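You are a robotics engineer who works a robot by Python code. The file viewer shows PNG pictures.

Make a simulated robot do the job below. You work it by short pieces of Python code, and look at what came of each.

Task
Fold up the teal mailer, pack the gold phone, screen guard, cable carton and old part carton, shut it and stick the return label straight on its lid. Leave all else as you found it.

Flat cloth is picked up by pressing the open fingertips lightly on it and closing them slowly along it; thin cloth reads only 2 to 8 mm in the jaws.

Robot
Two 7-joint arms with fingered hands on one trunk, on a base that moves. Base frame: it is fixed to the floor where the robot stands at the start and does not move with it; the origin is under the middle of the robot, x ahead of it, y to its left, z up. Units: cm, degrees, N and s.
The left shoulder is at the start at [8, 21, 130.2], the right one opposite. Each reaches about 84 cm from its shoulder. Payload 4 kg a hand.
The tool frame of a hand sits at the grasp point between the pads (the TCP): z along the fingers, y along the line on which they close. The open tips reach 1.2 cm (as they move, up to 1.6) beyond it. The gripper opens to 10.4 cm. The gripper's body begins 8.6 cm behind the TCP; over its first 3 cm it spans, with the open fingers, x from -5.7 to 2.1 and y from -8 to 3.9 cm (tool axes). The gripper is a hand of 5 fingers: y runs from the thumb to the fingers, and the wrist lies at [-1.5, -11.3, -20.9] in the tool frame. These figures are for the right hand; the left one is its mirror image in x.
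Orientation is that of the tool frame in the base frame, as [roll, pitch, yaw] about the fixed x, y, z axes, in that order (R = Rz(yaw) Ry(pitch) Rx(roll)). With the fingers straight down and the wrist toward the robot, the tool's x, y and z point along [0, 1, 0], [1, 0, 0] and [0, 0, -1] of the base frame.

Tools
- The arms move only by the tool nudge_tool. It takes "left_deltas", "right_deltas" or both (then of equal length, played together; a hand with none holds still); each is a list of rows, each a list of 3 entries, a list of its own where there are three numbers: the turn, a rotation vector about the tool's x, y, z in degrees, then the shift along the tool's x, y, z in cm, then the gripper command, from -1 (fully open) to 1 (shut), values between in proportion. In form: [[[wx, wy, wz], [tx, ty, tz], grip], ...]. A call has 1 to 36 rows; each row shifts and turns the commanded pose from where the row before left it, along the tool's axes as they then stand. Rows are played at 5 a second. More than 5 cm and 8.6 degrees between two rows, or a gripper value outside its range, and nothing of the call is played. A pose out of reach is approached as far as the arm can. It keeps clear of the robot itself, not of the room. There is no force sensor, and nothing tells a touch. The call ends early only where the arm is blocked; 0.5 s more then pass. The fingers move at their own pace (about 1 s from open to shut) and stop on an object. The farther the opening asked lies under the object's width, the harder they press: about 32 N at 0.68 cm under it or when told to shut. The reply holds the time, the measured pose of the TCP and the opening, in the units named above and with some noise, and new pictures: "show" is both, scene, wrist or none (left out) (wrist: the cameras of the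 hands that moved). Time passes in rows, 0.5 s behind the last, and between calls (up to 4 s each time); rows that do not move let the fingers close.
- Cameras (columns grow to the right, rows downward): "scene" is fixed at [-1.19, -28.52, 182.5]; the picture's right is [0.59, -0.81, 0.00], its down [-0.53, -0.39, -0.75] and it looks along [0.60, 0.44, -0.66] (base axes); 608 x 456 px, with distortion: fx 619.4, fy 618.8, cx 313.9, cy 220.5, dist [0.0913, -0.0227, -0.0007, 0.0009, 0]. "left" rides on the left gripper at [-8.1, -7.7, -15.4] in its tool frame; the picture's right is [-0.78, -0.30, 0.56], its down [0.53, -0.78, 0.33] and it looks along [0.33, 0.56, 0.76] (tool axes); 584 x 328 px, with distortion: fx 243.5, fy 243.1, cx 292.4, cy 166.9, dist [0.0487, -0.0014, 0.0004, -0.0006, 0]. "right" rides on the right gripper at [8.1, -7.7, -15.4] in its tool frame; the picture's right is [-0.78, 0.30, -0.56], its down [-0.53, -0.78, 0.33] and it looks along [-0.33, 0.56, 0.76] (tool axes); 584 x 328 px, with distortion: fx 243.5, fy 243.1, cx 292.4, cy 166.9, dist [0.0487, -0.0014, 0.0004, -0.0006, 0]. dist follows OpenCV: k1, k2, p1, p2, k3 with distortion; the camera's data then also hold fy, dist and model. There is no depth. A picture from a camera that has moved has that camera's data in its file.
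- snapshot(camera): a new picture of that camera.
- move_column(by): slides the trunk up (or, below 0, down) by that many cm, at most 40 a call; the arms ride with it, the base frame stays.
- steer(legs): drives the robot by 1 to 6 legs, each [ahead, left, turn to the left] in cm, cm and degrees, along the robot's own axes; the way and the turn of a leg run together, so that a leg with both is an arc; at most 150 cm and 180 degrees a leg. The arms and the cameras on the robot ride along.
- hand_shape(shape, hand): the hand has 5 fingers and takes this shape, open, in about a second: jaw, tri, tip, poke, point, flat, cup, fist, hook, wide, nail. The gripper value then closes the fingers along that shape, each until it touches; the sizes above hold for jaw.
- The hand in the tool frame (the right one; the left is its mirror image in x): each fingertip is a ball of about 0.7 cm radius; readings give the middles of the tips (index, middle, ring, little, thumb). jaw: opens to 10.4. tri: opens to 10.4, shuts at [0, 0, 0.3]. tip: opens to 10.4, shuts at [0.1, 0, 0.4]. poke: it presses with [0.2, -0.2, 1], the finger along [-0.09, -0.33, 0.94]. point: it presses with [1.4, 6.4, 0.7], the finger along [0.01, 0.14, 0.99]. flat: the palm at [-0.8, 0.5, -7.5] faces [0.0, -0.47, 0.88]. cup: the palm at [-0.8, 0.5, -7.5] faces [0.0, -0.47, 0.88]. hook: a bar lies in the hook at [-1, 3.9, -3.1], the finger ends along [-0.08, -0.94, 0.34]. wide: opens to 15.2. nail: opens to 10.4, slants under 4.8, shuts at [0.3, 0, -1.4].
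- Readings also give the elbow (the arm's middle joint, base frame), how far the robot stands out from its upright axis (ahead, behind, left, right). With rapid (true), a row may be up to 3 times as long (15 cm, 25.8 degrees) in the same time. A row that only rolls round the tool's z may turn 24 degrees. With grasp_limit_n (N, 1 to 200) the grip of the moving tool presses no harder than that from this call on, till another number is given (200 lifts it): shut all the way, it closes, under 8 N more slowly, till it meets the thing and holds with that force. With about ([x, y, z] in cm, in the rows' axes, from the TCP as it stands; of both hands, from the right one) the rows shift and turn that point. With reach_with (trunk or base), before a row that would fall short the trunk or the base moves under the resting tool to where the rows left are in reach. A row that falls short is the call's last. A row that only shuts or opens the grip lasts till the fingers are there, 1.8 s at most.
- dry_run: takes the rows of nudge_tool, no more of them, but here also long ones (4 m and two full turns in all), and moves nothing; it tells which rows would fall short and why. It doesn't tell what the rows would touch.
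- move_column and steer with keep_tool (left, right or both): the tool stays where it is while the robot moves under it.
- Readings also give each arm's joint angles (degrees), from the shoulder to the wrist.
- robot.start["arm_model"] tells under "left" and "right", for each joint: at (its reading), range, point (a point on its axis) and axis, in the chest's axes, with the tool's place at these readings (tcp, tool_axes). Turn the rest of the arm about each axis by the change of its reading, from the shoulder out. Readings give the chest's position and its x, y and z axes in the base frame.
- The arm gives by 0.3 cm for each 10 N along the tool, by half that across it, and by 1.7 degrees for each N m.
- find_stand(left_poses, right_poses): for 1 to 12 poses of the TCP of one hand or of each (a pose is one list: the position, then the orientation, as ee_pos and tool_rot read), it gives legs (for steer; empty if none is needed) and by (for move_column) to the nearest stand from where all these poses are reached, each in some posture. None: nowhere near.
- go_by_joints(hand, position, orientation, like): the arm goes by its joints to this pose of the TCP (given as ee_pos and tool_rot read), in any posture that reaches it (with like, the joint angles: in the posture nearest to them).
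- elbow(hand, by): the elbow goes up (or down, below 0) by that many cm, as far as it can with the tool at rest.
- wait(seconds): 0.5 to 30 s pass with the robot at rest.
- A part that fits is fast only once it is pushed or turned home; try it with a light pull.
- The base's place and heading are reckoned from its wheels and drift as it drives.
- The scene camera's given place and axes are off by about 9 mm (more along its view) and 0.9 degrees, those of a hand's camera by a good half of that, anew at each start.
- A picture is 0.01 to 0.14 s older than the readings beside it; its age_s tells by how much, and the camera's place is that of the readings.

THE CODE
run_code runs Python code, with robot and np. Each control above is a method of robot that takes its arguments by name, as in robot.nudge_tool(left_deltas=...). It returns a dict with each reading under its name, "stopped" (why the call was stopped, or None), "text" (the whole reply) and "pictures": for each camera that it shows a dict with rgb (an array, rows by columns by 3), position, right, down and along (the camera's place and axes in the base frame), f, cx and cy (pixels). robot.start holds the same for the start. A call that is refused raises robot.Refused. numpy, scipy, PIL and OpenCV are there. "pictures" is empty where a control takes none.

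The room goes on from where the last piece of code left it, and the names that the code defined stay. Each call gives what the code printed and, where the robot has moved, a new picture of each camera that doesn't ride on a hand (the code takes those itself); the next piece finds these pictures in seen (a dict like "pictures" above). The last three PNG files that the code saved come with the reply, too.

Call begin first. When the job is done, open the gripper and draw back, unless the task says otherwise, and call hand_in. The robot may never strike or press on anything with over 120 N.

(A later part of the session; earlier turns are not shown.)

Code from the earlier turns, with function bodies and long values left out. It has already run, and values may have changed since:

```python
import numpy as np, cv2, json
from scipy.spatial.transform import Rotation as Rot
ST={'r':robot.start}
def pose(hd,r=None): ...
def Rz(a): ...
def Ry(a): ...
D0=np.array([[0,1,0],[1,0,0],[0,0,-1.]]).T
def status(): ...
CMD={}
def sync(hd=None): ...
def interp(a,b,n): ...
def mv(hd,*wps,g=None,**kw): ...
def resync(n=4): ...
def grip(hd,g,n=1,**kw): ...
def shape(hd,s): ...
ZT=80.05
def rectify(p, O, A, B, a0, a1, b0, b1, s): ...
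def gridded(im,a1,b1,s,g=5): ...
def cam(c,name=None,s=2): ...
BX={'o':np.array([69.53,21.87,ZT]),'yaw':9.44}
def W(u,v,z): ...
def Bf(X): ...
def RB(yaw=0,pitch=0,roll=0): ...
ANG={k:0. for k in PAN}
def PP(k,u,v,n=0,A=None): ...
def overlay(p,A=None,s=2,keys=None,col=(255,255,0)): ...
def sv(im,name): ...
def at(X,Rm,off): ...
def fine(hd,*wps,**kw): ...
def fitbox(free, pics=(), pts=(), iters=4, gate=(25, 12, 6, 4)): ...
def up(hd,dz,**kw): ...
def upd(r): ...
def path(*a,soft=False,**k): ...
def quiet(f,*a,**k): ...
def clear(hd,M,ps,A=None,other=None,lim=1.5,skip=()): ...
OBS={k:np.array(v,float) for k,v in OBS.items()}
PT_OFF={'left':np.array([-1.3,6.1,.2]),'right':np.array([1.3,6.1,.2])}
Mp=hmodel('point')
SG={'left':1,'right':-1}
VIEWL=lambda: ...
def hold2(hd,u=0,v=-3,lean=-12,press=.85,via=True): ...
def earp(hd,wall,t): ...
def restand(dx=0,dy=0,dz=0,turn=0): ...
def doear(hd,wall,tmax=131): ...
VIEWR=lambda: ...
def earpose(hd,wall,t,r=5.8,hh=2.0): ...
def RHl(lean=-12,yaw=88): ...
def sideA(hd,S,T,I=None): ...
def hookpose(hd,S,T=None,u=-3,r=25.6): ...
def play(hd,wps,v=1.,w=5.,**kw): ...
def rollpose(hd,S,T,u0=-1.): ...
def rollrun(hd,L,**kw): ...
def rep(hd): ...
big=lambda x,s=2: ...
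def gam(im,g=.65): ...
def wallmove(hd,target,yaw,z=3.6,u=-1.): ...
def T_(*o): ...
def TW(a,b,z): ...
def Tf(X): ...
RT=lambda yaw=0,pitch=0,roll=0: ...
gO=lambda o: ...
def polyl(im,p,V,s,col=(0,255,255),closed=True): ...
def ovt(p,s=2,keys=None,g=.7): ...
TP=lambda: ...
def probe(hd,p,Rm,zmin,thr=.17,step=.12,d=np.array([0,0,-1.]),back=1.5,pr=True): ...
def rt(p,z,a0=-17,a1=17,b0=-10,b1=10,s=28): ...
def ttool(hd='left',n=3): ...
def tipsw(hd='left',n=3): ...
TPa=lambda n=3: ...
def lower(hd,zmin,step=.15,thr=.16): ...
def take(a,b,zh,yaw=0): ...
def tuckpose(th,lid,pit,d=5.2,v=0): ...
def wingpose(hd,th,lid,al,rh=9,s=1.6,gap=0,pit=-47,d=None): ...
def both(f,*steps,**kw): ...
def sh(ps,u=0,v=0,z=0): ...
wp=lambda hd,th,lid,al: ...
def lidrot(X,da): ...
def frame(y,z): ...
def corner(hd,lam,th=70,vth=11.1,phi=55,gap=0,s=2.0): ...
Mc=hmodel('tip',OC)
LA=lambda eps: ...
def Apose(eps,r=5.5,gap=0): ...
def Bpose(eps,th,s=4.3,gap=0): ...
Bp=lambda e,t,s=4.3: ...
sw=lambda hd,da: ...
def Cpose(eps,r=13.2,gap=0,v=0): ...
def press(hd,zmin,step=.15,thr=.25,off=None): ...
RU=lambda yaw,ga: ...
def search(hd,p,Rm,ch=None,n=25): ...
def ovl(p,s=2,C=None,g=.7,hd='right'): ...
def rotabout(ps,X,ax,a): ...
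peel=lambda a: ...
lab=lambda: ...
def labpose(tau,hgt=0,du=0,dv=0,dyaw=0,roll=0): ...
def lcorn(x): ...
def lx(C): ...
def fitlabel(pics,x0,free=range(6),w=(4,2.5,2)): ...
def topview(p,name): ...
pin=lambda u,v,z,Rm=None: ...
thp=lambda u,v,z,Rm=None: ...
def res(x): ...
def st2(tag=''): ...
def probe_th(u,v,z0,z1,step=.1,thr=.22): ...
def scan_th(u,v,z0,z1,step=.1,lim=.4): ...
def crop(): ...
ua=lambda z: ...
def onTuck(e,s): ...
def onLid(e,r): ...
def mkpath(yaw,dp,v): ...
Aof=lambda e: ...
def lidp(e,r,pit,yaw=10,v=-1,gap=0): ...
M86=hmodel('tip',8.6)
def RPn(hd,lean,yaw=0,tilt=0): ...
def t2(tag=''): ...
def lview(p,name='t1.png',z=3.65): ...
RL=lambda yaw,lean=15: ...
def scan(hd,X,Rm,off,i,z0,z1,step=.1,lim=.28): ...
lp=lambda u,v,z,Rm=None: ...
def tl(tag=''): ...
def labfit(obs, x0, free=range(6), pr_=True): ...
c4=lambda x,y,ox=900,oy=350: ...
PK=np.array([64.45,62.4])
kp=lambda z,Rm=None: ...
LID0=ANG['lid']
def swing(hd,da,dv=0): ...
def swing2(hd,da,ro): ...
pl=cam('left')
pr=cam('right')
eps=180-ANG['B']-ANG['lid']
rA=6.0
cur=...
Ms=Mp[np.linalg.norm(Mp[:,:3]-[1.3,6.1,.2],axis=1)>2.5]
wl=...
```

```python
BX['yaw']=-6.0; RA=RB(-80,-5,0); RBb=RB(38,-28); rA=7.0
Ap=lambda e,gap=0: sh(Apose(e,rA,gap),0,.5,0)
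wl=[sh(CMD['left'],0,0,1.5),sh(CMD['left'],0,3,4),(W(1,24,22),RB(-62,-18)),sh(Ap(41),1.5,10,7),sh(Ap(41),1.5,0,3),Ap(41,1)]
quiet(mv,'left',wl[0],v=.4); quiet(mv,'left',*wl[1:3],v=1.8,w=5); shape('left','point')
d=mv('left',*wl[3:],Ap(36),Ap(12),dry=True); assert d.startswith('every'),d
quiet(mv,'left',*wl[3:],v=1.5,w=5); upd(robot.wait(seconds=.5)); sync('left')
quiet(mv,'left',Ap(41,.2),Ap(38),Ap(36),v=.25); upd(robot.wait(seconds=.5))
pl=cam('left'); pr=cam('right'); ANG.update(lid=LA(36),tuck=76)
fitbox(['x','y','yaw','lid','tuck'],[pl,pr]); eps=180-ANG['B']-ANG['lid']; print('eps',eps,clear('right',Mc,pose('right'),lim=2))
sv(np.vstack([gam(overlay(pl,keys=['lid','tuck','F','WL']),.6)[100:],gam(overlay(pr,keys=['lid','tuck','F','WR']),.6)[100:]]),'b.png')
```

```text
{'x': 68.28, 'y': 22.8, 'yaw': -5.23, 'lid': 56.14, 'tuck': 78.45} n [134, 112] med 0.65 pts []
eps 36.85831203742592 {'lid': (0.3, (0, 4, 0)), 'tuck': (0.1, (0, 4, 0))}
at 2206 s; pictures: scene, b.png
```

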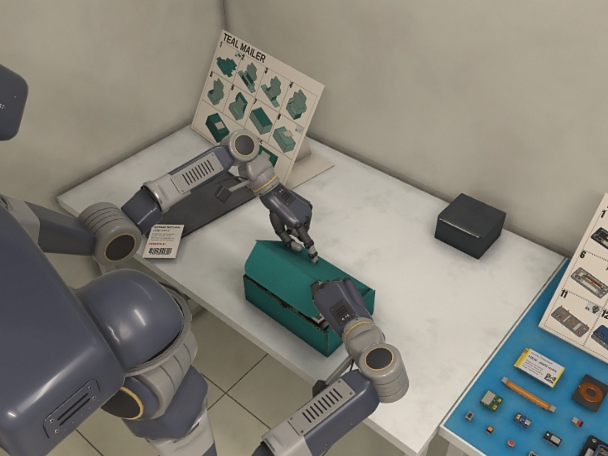

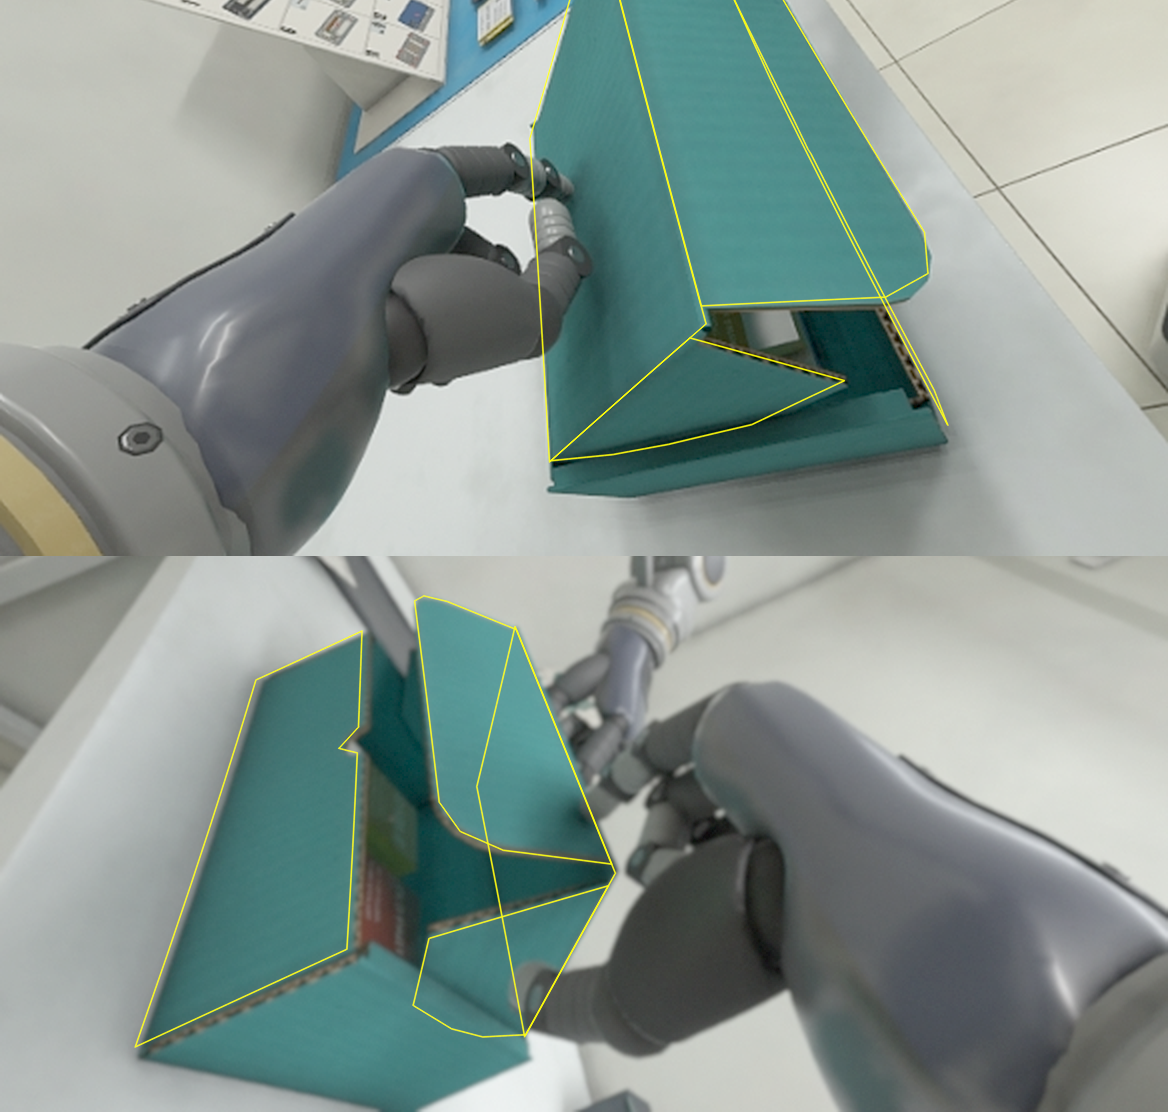

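```python
BX['yaw']=-5.6; RBb=RB(38,-28)
wr=[sh(CMD['right'],-.5,0,1.5),sh(CMD['right'],-1,-3,4),(W(-8,-20,22),RB(50,-25))]
d=mv('right',*wr,dry=True); assert d.startswith('every'),d
quiet(mv,'right',wr[0],v=.4); quiet(mv,'right',*wr[1:],v=1.8,w=5); shape('right','point'); print(ST['r']['right_joint angles'],ST['r']['right_elbow'])
wr=[sh(Bpose(37,76),-3,-5,3),Bpose(37,76,gap=1.2)]; cur=CMD['right']
for q in wr: print([clear('right',Mp,x,other=(Mp,CMD['left']),lim=1.0) for x in interp(cur,q,4)]); cur=q
d=mv('right',*wr,Bpose(36,105),Bpose(21,107),Cpose(14,gap=1.2),Cpose(0),dry=True); print(d[:300])
if d.startswith('every'):
    quiet(mv,'right',*wr,v=1.5,w=5); resync(2); status()
    pl=cam('left'); pr=cam('right'); fitbox(['x','y','yaw','lid','tuck'],[pl,pr]); eps=180-ANG['B']-ANG['lid']; print('eps',eps)
    sv(np.vstack([gam(overlay(pl,keys=['lid','tuck','F','WL']),.6)[100:],gam(overlay(pr,keys=['lid','tuck','F','WR']),.6)[100:]]),'b.png')
```

```text
[78.5, 33.9, -48.7, 102.1, 81.9, -83.4, -49.7] [19.61, -4.36, 98.87]
[{}, {}, {}, {}]
[{}, {}, {}, {}]
every row is in reach
right fingertips at the last pose, as now bent (base frame): [[62.9, 23.3, 88.2], [56.8, 16.7, 89.6], [57.1, 15.1, 90.2], [57.6, 14.0, 90.5], [59.2, 21.7, 89.2]]
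left [71.75, 29.19, 91.67] [174.6, 0.3, 4.2] point open 0.03 q [-10.1, 56.9, -5.2, 40.7, 44.6, -83.4, -72.6] elb [41.33, 49.35, 106.54]
right [55.75, 19.37, 92.24] [152.1, 0.0, 122.4] point open 0.01 q [78.5, -23.4, -51.2, 117.7, 41.7, -73.2, -69.0] elb [13.78, 24.1, 97.54]
base [9.64, 32.07, 0.5] chest [12.3, 32.28, 124.87] t 2216.8
{'x': 68.24, 'y': 23.09, 'yaw': -5.3, 'lid': 55.88, 'tuck': 78.77} n [113, 81] med 0.52 pts []
eps 37.116633916203
at 2217 s; pictures: scene, b.png
```

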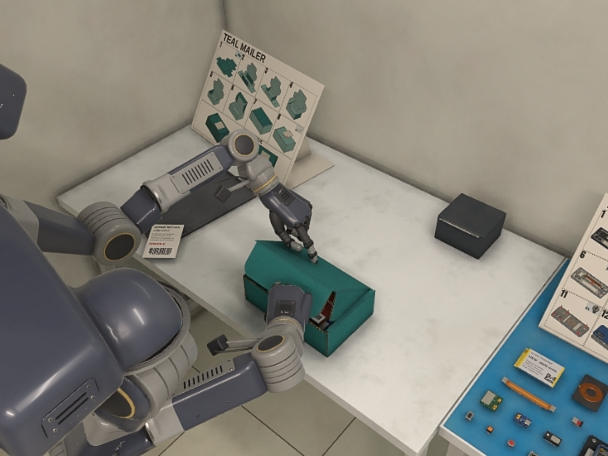

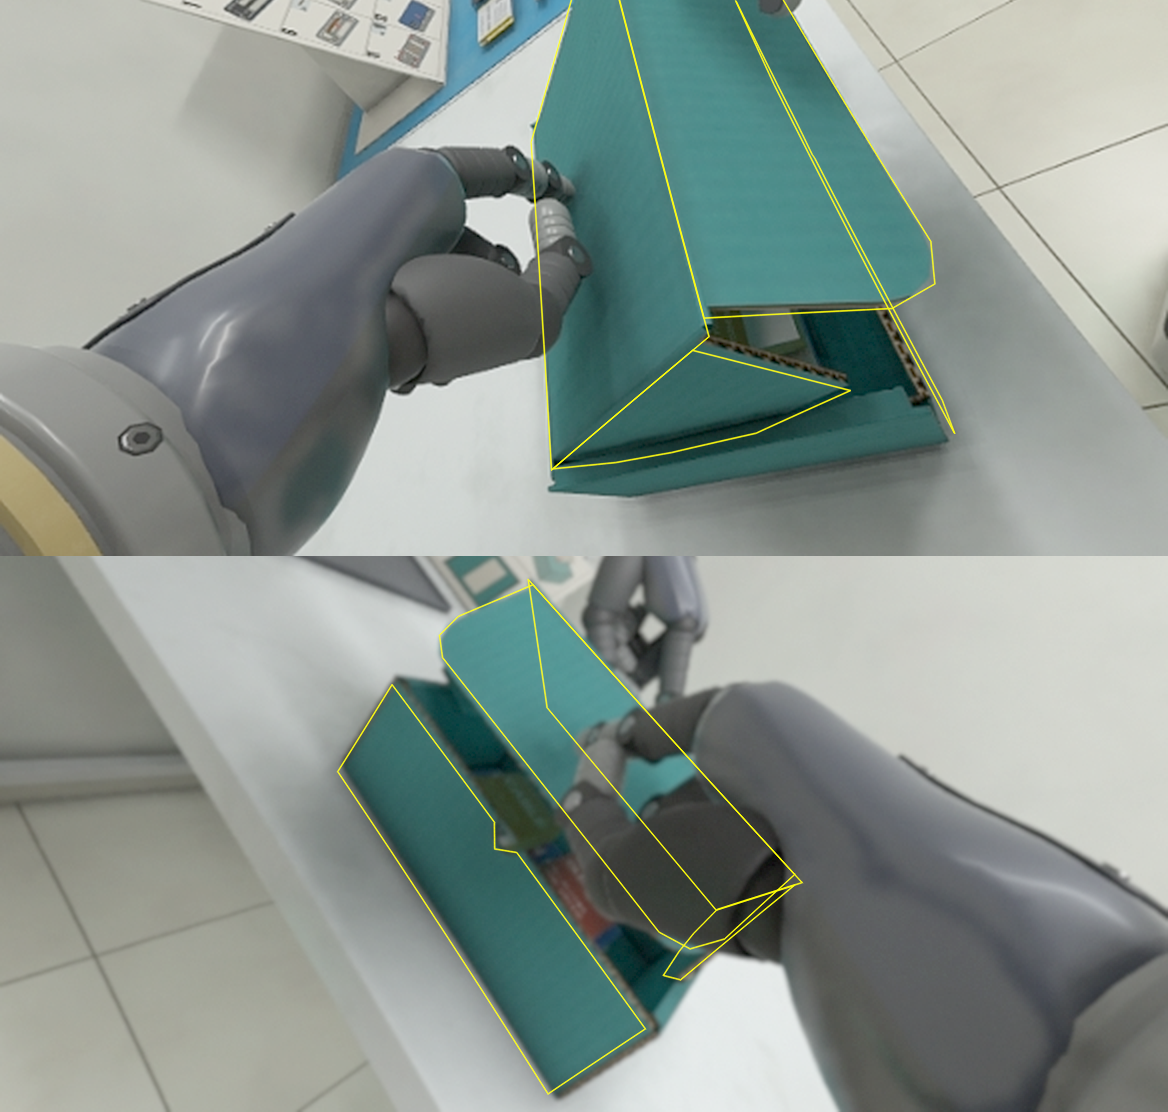

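```python
BX['o'][:2]=[68.25,22.9]
wr=[Bpose(37,77,gap=.3),Bpose(37,85),Bpose(37,93),Bpose(37,101)]
d=mv('right',*wr,dry=True); assert d.startswith('every'),d
quiet(mv,'right',*wr,v=.35); 
L_=[Ap(34),Ap(31.5)]; R_=[Bpose(35,105),Bpose(32.5,110)]
d=path(L=L_,R=R_,dry=True); assert d.startswith('every'),d
quiet(path,L=L_,R=R_,v=.25); upd(robot.wait(seconds=.5)); print(ST['r']['right_joint angles'])
ANG.update(tuck=106,lid=LA(32.5))
pl=cam('left'); pr=cam('right')
fitbox(['x','y','yaw','lid','tuck'],[pl,pr]); print('eps',180-ANG['B']-ANG['lid'],'tip',np.round(Bf(PP('tuck',36.1,0)),2))
sv(np.vstack([gam(overlay(pl,keys=['lid','tuck','F','WL']),.6)[100:],gam(overlay(pr,keys=['lid','tuck','F','WR']),.6)[100:]]),'b.png'); sv(gam(big(pl,4),.6)[500:1300,1300:2200],'c.png')
```

```text
[80.5, -20.5, -54.7, 108.7, 44.1, -67.1, -72.3]
{'x': 68.55, 'y': 22.9, 'yaw': -5.86, 'lid': 61.19, 'tuck': 102.94} n [75, 73] med 0.37 pts []
eps 31.805310833053824 tip [-6.88 -0.    8.92]
at 2222 s; pictures: scene, b.png, c.png
```

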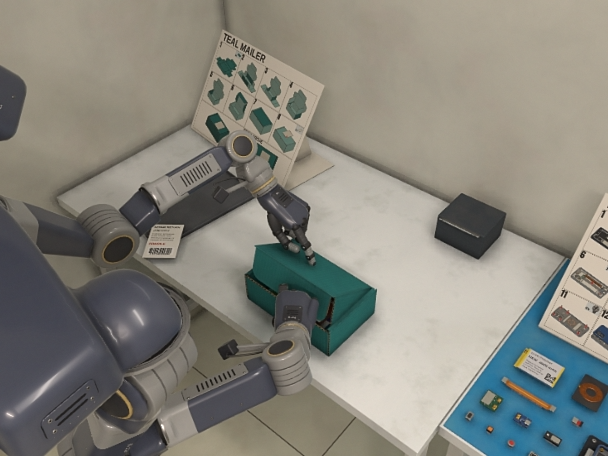

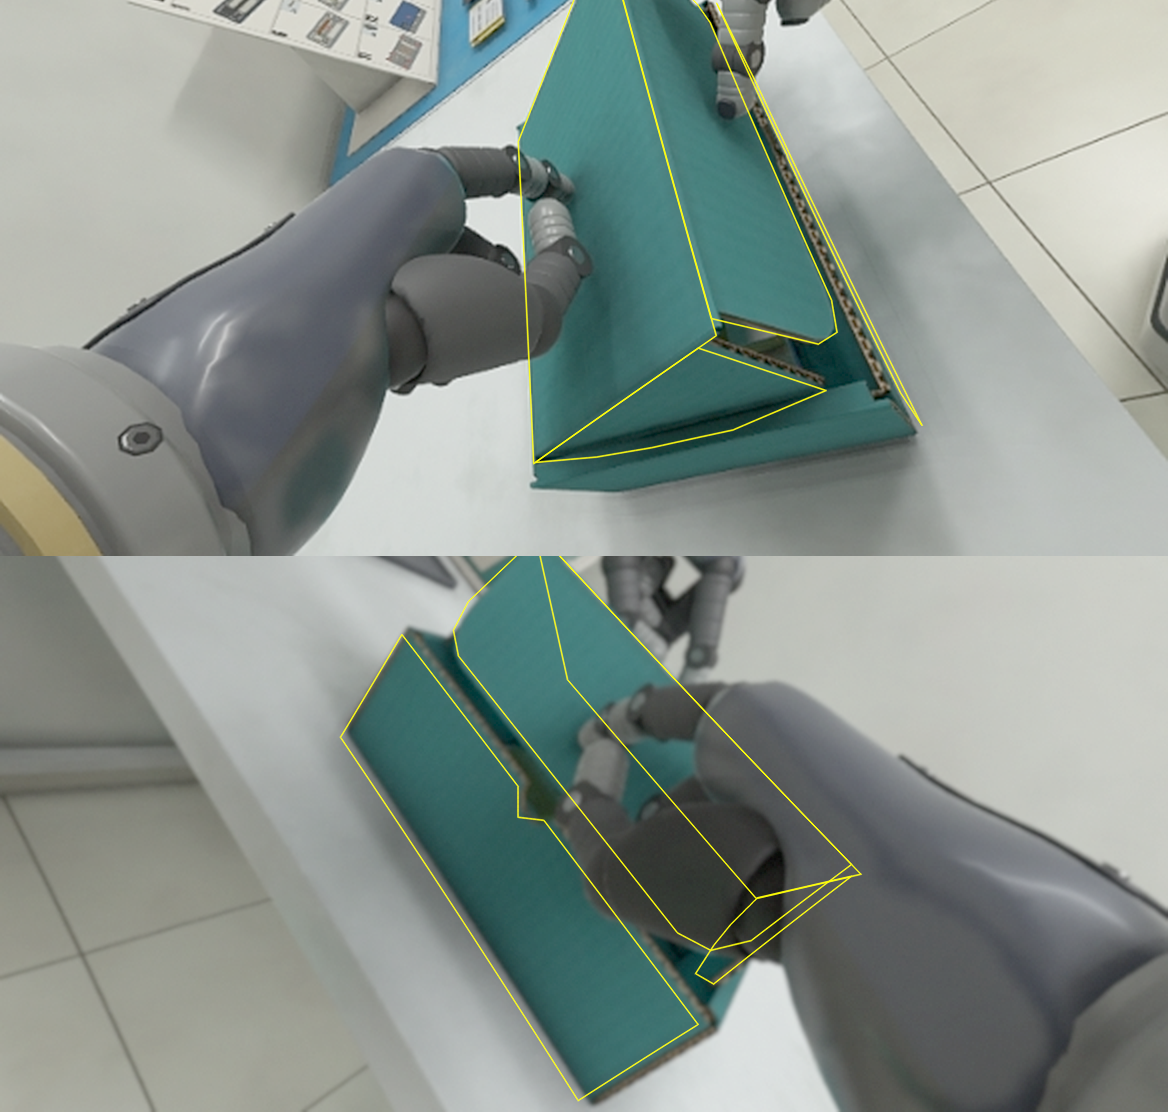

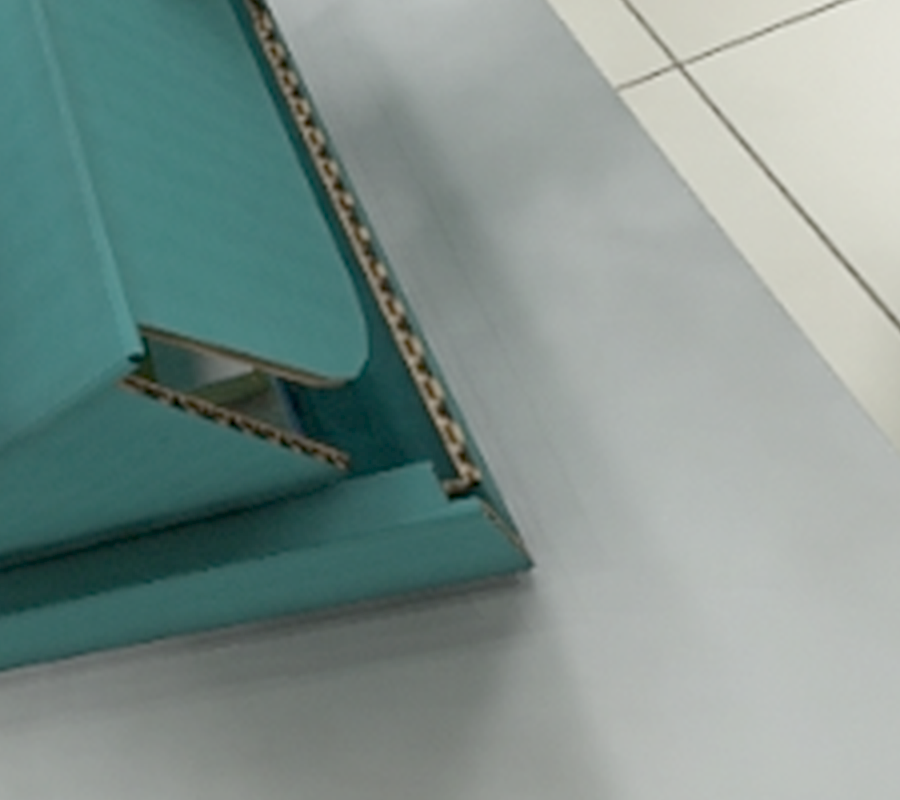

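```python
quiet(mv,'right',sh(CMD['right'],.2,0,0),v=.2)
T0={hd:CMD[hd][0]+CMD[hd][1]@PT_OFF[hd] for hd in SG}; R0={hd:CMD[hd][1] for hd in SG}; LID0=ANG['lid']
sw=lambda hd,da:at(lidrot(T0[hd],da),R0[hd],PT_OFF[hd])
print([np.round(Bf(lidrot(T0['right'],a)),1) for a in (0,5,10)],clear('right',Mp,sw('right',10),{'lid':LID0+10},lim=1))
d=both(sw,(3,),(6,),(10,),dry=True); assert d.startswith('every'),d
quiet(both,sw,(3,),(6,),(10,),v=.25); upd(robot.wait(seconds=.5))
ANG.update(lid=LID0+10)
pl=cam('left'); pr=cam('right')
sv(gam(big(pl,4),.6)[500:1300,1300:2200],'b.png');sv(gam(big(pr),.6),'c.png')
```

```text
[array([-6.5, -0.1, 11.4]), array([-6.8, -0.1, 10.1]), array([-6.9, -0.1,  8.9])] {'F': (0.7, (1, 6, 0)), 'tuck': (-0.4, (1, 6, 0))}
at 2226 s; pictures: scene, b.png, c.png
```

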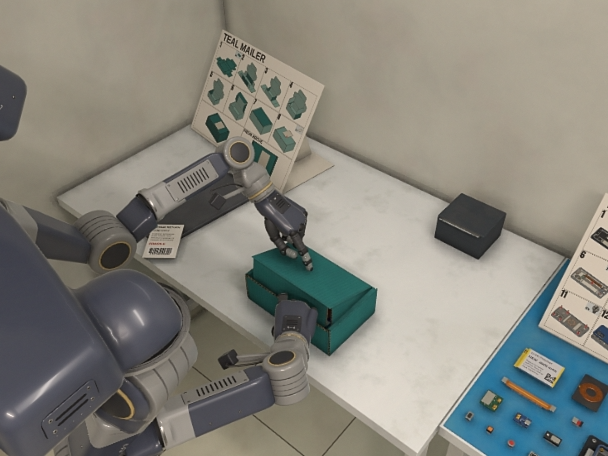

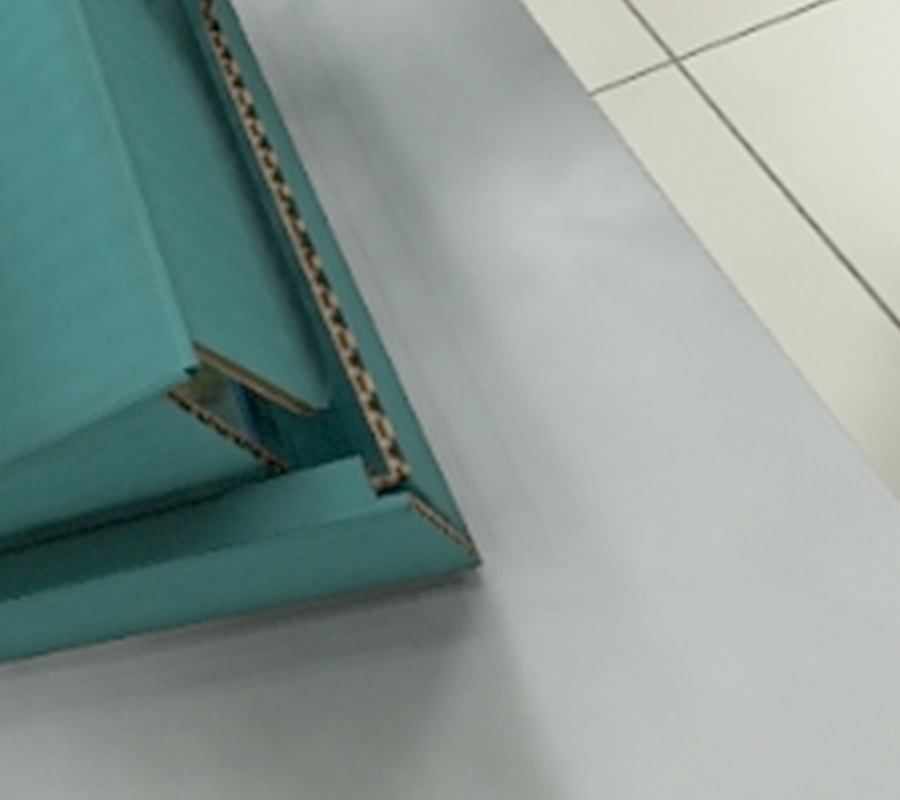

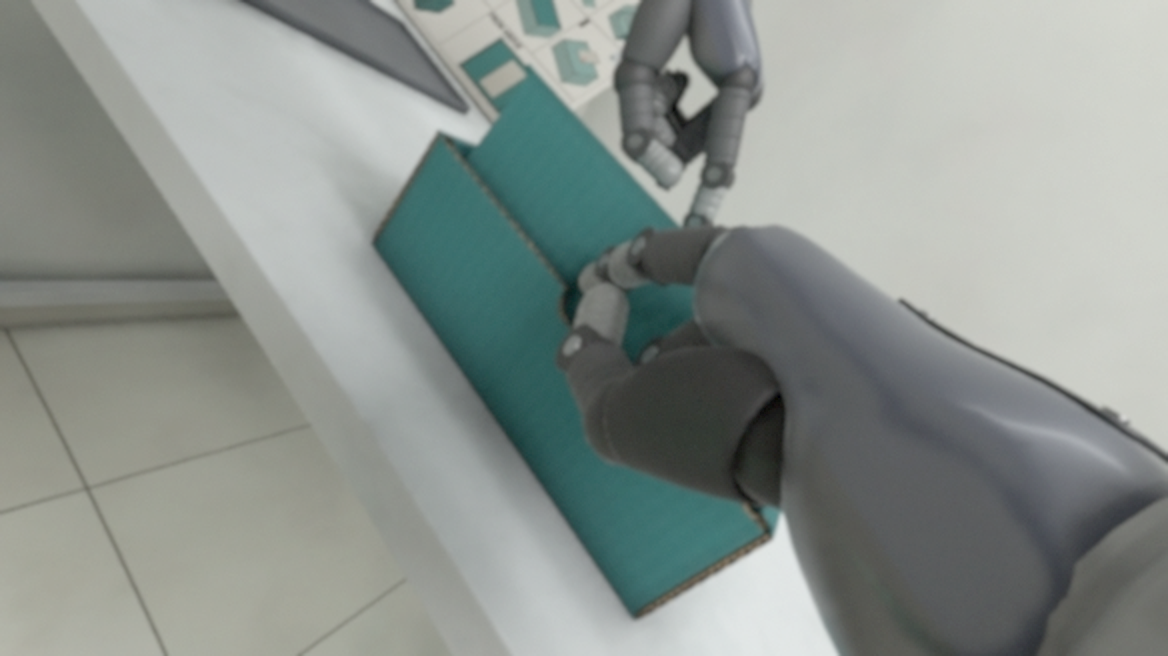

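```python
quiet(mv,'right',sh(CMD['right'],-1.5,0,.4),v=.3)
quiet(mv,'left',sw('left',14),sw('left',18),v=.25)
BX['o']=W(.3,0,0); ANG.update(lid=LID0+18,tuck=97)
print(clear('right',Ms,Cpose(0),{'lid':LA(0),'tuck':90},other=(Mp,CMD['left']),lim=3),clear('right',Ms,Cpose(14),{'lid':LA(14),'tuck':97},other=(Mp,CMD['left']),lim=3))
wr=[sh(CMD['right'],0,0,4.5),Cpose(14,gap=1.2)]
d=mv('right',*wr,Cpose(7),Cpose(-2),dry=True); print(d[:200]); assert d.startswith('every')
quiet(mv,'right',*wr,v=1); resync(2); print(ST['r']['right_joint angles'])
d=mv('right',Cpose(10),Cpose(5),Cpose(-3),dry=True); print(d[:200]); assert d.startswith('every')
quiet(mv,'right',Cpose(14),Cpose(10),v=.3)
quiet(up,'left',1.5,v=.5)
quiet(mv,'right',Cpose(6),Cpose(3),v=.3)
press('right',Cpose(-4)[0][2])
pl=cam('left'); pr=cam('right'); ANG.update(lid=LA(0),tuck=90,WL=90,WR=90)
sv(gam(big(pl),.6),'b.png');sv(gam(big(pr),.6),'c.png')
```

```text
{'F': (0.9, (-1, 1, -3)), 'lid': (1.2, (-1, 2, -3)), 'tuck': (1.2, (-1, 2, -3)), 'FeR': (2.5, (-4, 0, -5)), 'SR': (2.9, (-4, 0, -5)), 'TR': (2.4, (-4, 0, -5)), 'IR': (2.4, (-4, 0, -5)), 'WR': (2.7, (-4, 0, -5))} {'lid': (0.8, (-1, 2, -3)), 'tuck': (0.8, (-1, 2, -3)), 'WR': (2.4, (-4, 0, -5))}
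every row is in reach
right fingertips at the last pose, as now bent (base frame): [[63.4, 23.6, 88.1], [57.3, 16.9, 89.9], [57.6, 15.3, 90.2], [58.2, 14.3, 90.5], [59.9, 21.8, 88.9]]
[82.7, -10.9, -65.4, 106.9, 44.1, -61.9, -61.0]
every row is in reach
right fingertips at the last pose, as now bent (base frame): [[63.4, 23.4, 87.8], [57.2, 16.7, 89.6], [57.6, 15.1, 89.9], [58.1, 14.0, 90.2], [59.8, 21.6, 88.6]]
[(8.98, -0.02), (8.89, 0.05), (8.75, 0.05), (8.62, 0.07), (8.41, 0.06), (8.23, 0.02), (8.16, 0.12), (7.94, 0.05), (7.76, 0.01), (7.73, 0.12), (7.84, 0.1)]
at 2246 s; pictures: scene, b.png, c.png
```

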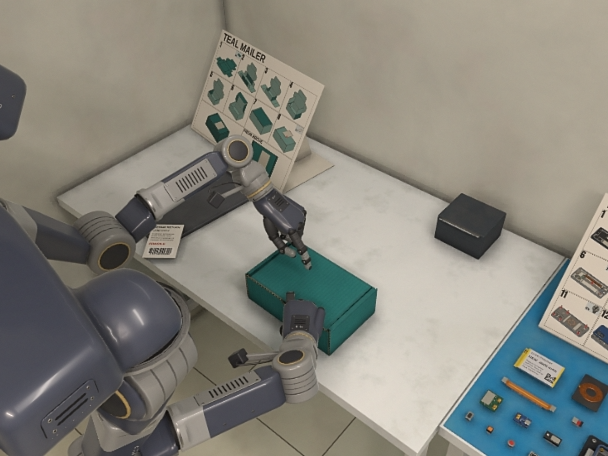

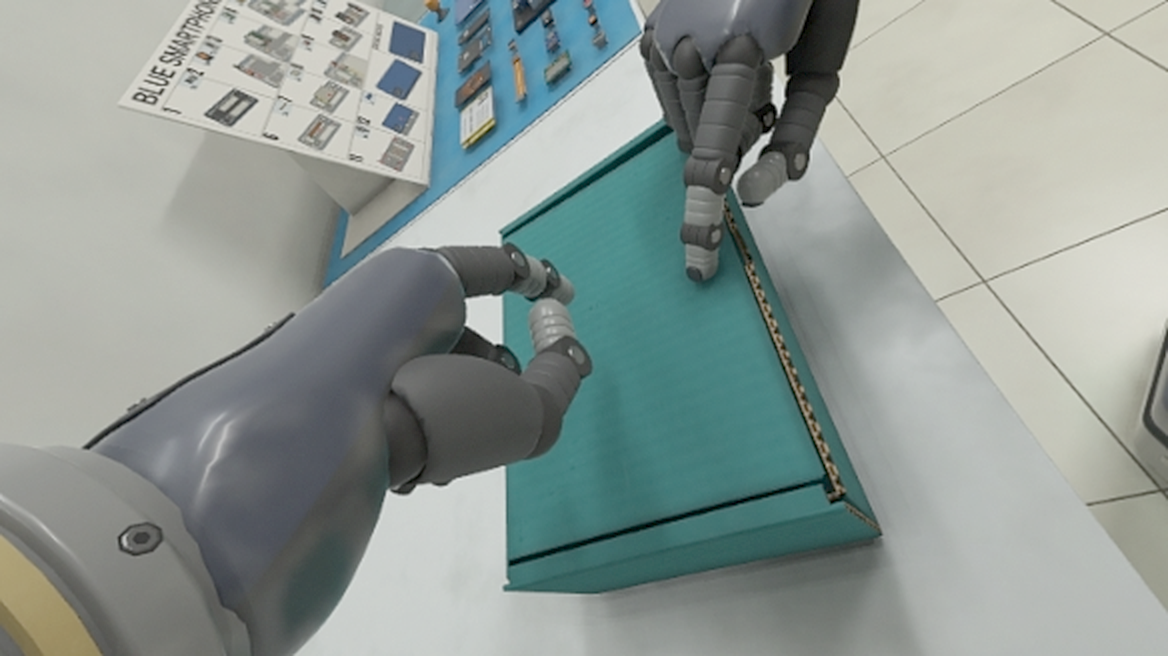

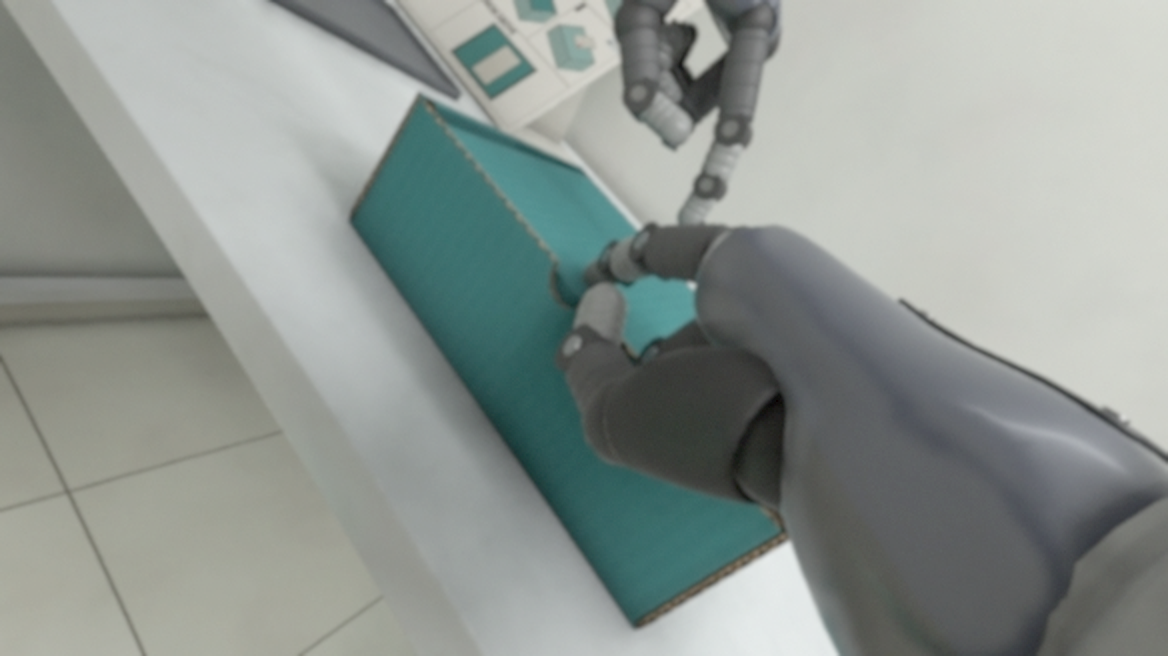

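```python
upd(robot.wait(seconds=3))
quiet(up,'right',1.5,v=.12); quiet(up,'right',3,v=.6); upd(robot.wait(seconds=4))
pl=cam('left'); pr=cam('right')
sv(gam(big(pl),.6),'b.png');sv(gam(big(pr),.6),'c.png')
ANG['lid']=93; fitbox(['x','y','yaw'],[pl,pr])
```

```text
{'x': 68.85, 'y': 22.83, 'yaw': -6.08} n [100, 76] med 0.41 pts []
at 2257 s; pictures: scene, b.png, c.png
```

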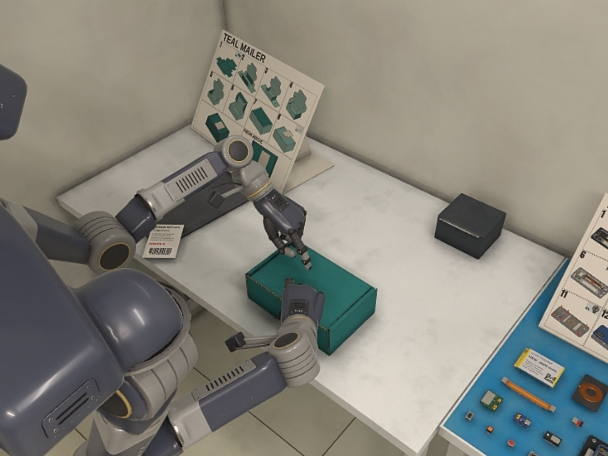

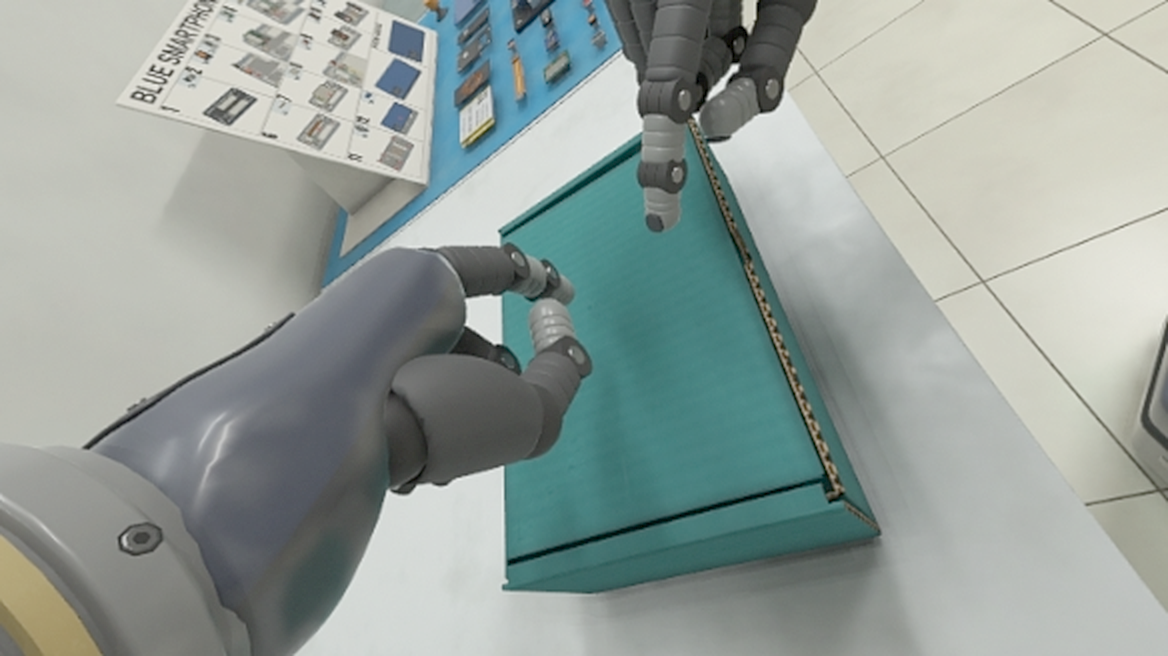

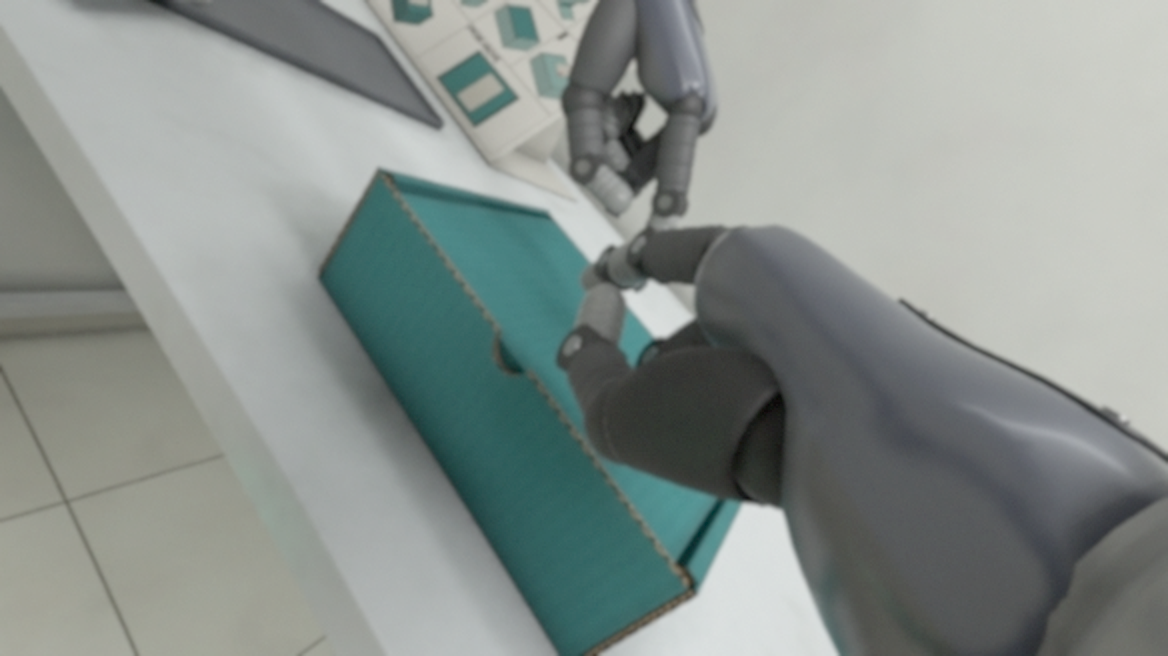

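```python
Rb_=Rz(BX['yaw'])
wr=[sh(CMD['right'],-1,-5,5),(W(-3,-22,18),RB(60,-22))]; d=mv('right',*wr,dry=True); print(d[:100])
if d.startswith('every'): quiet(mv,'right',*wr,v=2,w=5); print(ST['r']['right_joint angles'])
wl=[sh(CMD['left'],0,2,5),(W(-2,22,17),RL(10)),kp(12)]; d=mv('left',*wl,dry=True); print(d[:100]); assert d.startswith('every')
quiet(mv,'left',*wl,v=2,w=5); shape('left','tip'); grip('left',gO(8.7),1,grasp_limit_n=2); upd(robot.wait(seconds=.5)); sync('left'); quiet(mv,'left',kp(12))
pk=cam('left'); print(ST['r']['left_joint angles'])
def kview(p,z=.7): return gridded(gam(rectify(p,np.array([*PK,ZT+z]),Rz(34)[:,0],Rz(34)[:,1],-8,8,-7,7,40),.7),8,7,40,1)
quiet(fine,'left',kp(4),v=1.2); pk2=cam('left')
sv(np.hstack([kview(pk),kview(pk2)]),'t2.png')
p=cam('scene'); sv(gam(big(p,8),.8)[1050:1560,1750:2400],'s.png')
```

```text
every row is in reach
right fingertips at the last pose, as now bent (base frame): [[65.8, 6.7, 100.
[70.6, 47.7, -54.9, 79.6, 92.7, -79.1, -63.8]
every row is in reach
left fingertips at the last pose, as now bent (base frame): [[66.7, 56.2, 92.2
[23.2, 29.6, 1.9, 89.3, 34.2, -95.8, -76.0]
at 2278 s; pictures: scene, t2.png, s.png
```

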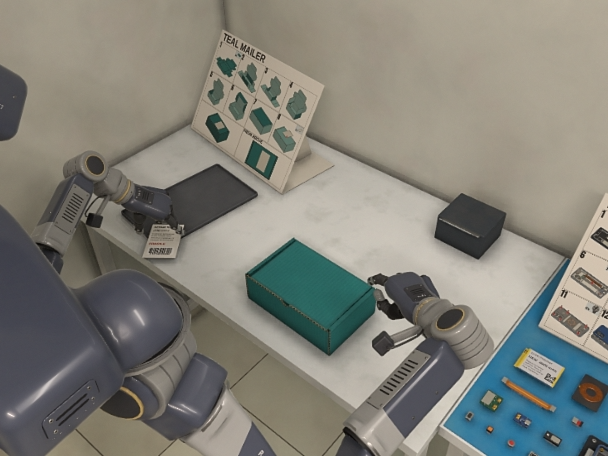

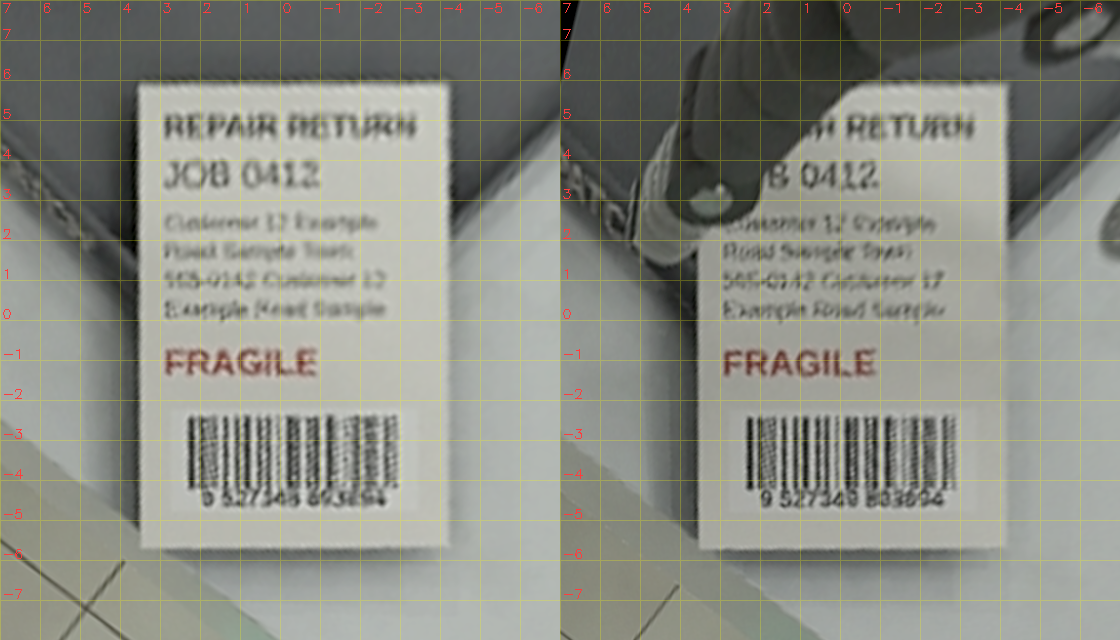

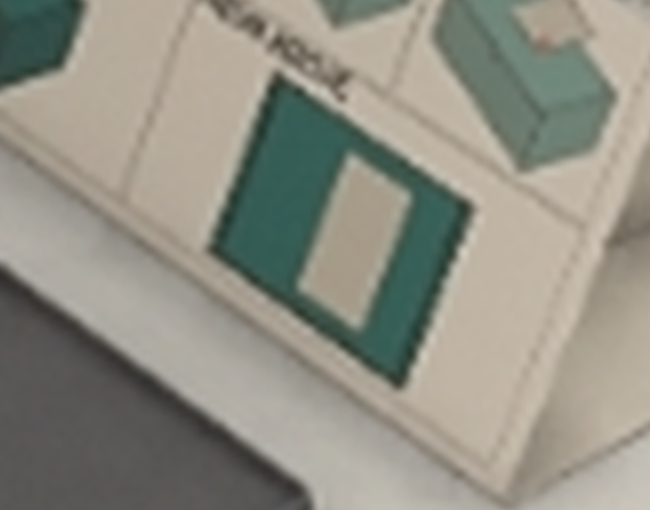

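```python
print(OBS['board'].round(1))
q=(np.array([78,62,95.]),Rz(-22)@Ry(-38)@D0); wl=[kp(12),q]; d=mv('left',*wl,dry=True); print(d[:200]); print(clear('left',M86,q,lim=4))
assert d.startswith('every'); quiet(mv,'left',*wl,v=2,w=6); upd(robot.wait(seconds=.5))
pc=cam('left'); sv(gam(big(pc),.8),'l.png'); print(pc['position'])
```

```text
[[ 95.9  51.3  80.1]
 [105.   92.9  80. ]
 [119.7  89.8 105.7]
 [110.6  48.2 105.7]]
every row is in reach
left fingertips at the last pose, as now bent (base frame): [[81.8, 60.4, 97.3], [75.1, 64.0, 98.7], [75.0, 65.7, 99.1], [75.0, 67.0, 99.5], [74.5, 63.3, 91.5]]
{}
[ 59.74  59.58 102.16]
at 2284 s; pictures: scene, l.png
```

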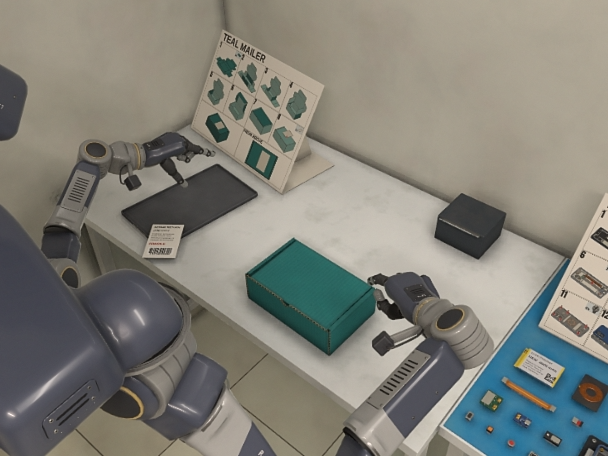

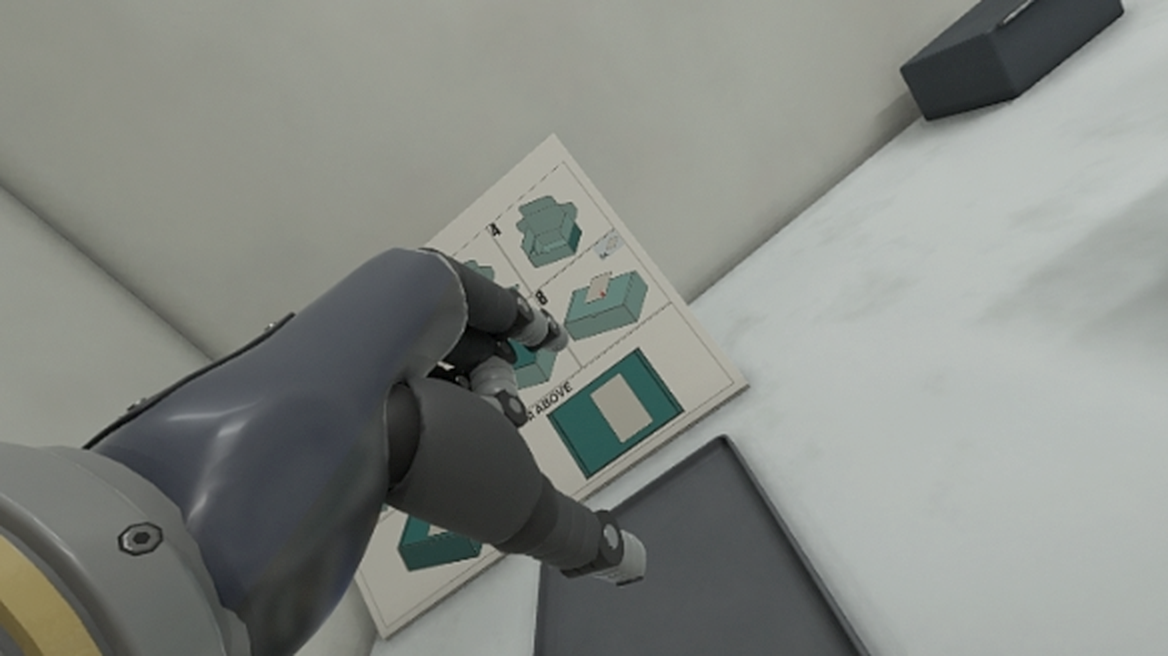

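```python
B2=big(pc,2); srcp=np.float32([[547,415],[640,347],[685,411],[589,478]]); dst=np.float32([[50,50],[50+23.4*35,50],[50+23.4*35,50+15.3*35],[50,50+15.3*35]])
Hm=cv2.getPerspectiveTransform(srcp,dst); im=cv2.warpPerspective(gam(B2,.7),Hm,(920,640),flags=cv2.INTER_CUBIC); sv(im,'c.png')
m=(im[60:570,60:860].astype(int).sum(2)>400)&(im[60:570,60:860,0]>120); ys,xs=np.nonzero(m); print((np.percentile(xs,[1,99])+60-50)/35-11.7,(np.percentile(ys,[1,99])+60-50)/35-7.65)
```

```text
[-1.93  5.27] [-5.79  5.38]
at 2284 s; pictures: c.png
```

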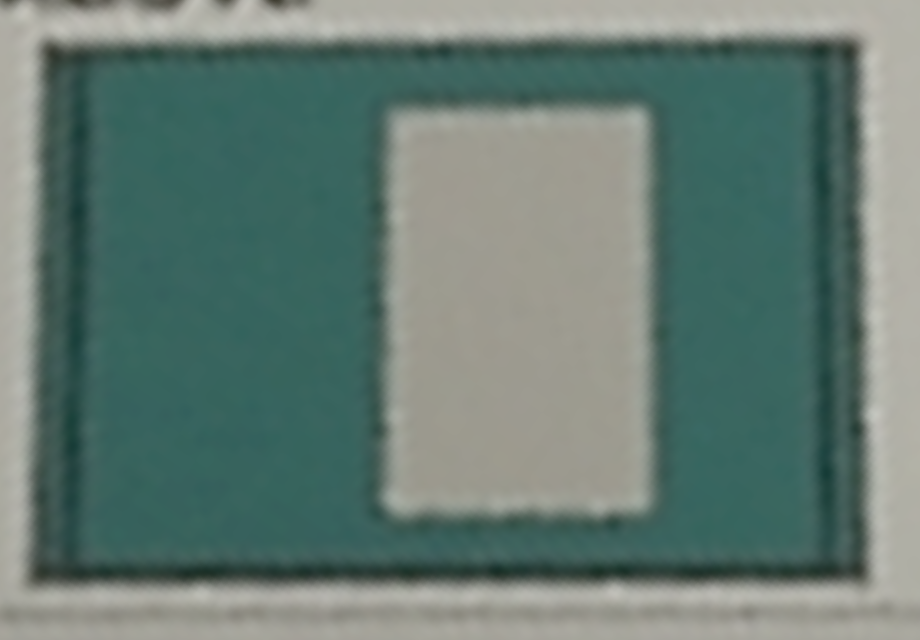

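```python
Bd=OBS['board']; e1=(Bd[0]-Bd[1]); e1/=np.linalg.norm(e1); e2=Bd[3]-Bd[0]; e2-=e1*(e2@e1); e2/=np.linalg.norm(e2)
best=None
for q in [(np.array([84,76,101.]),Rz(-5)@Ry(-35)@D0),(np.array([80,76,101.]),Rz(-5)@Ry(-35)@D0),(np.array([78,74,101.]),Rz(0)@Ry(-38)@D0)]:
    d=mv('left',q,dry=True); print(d[:100].split('\n')[0],clear('left',M86,q,lim=6))
    if d.startswith('every'): best=q; break
quiet(mv,'left',best,v=2,w=6); upd(robot.wait(seconds=.5))
pc2=cam('left'); sv(gam(big(pc2),.8),'l.png')
sv(np.vstack([gam(rectify(p,Bd[0],e2,-e1,-1,20,-2,45,24),.7) for p in (pc,pc2)]),'c.png')
```

```text
every row is in reach {}
at 2289 s; pictures: scene, l.png, c.png
```

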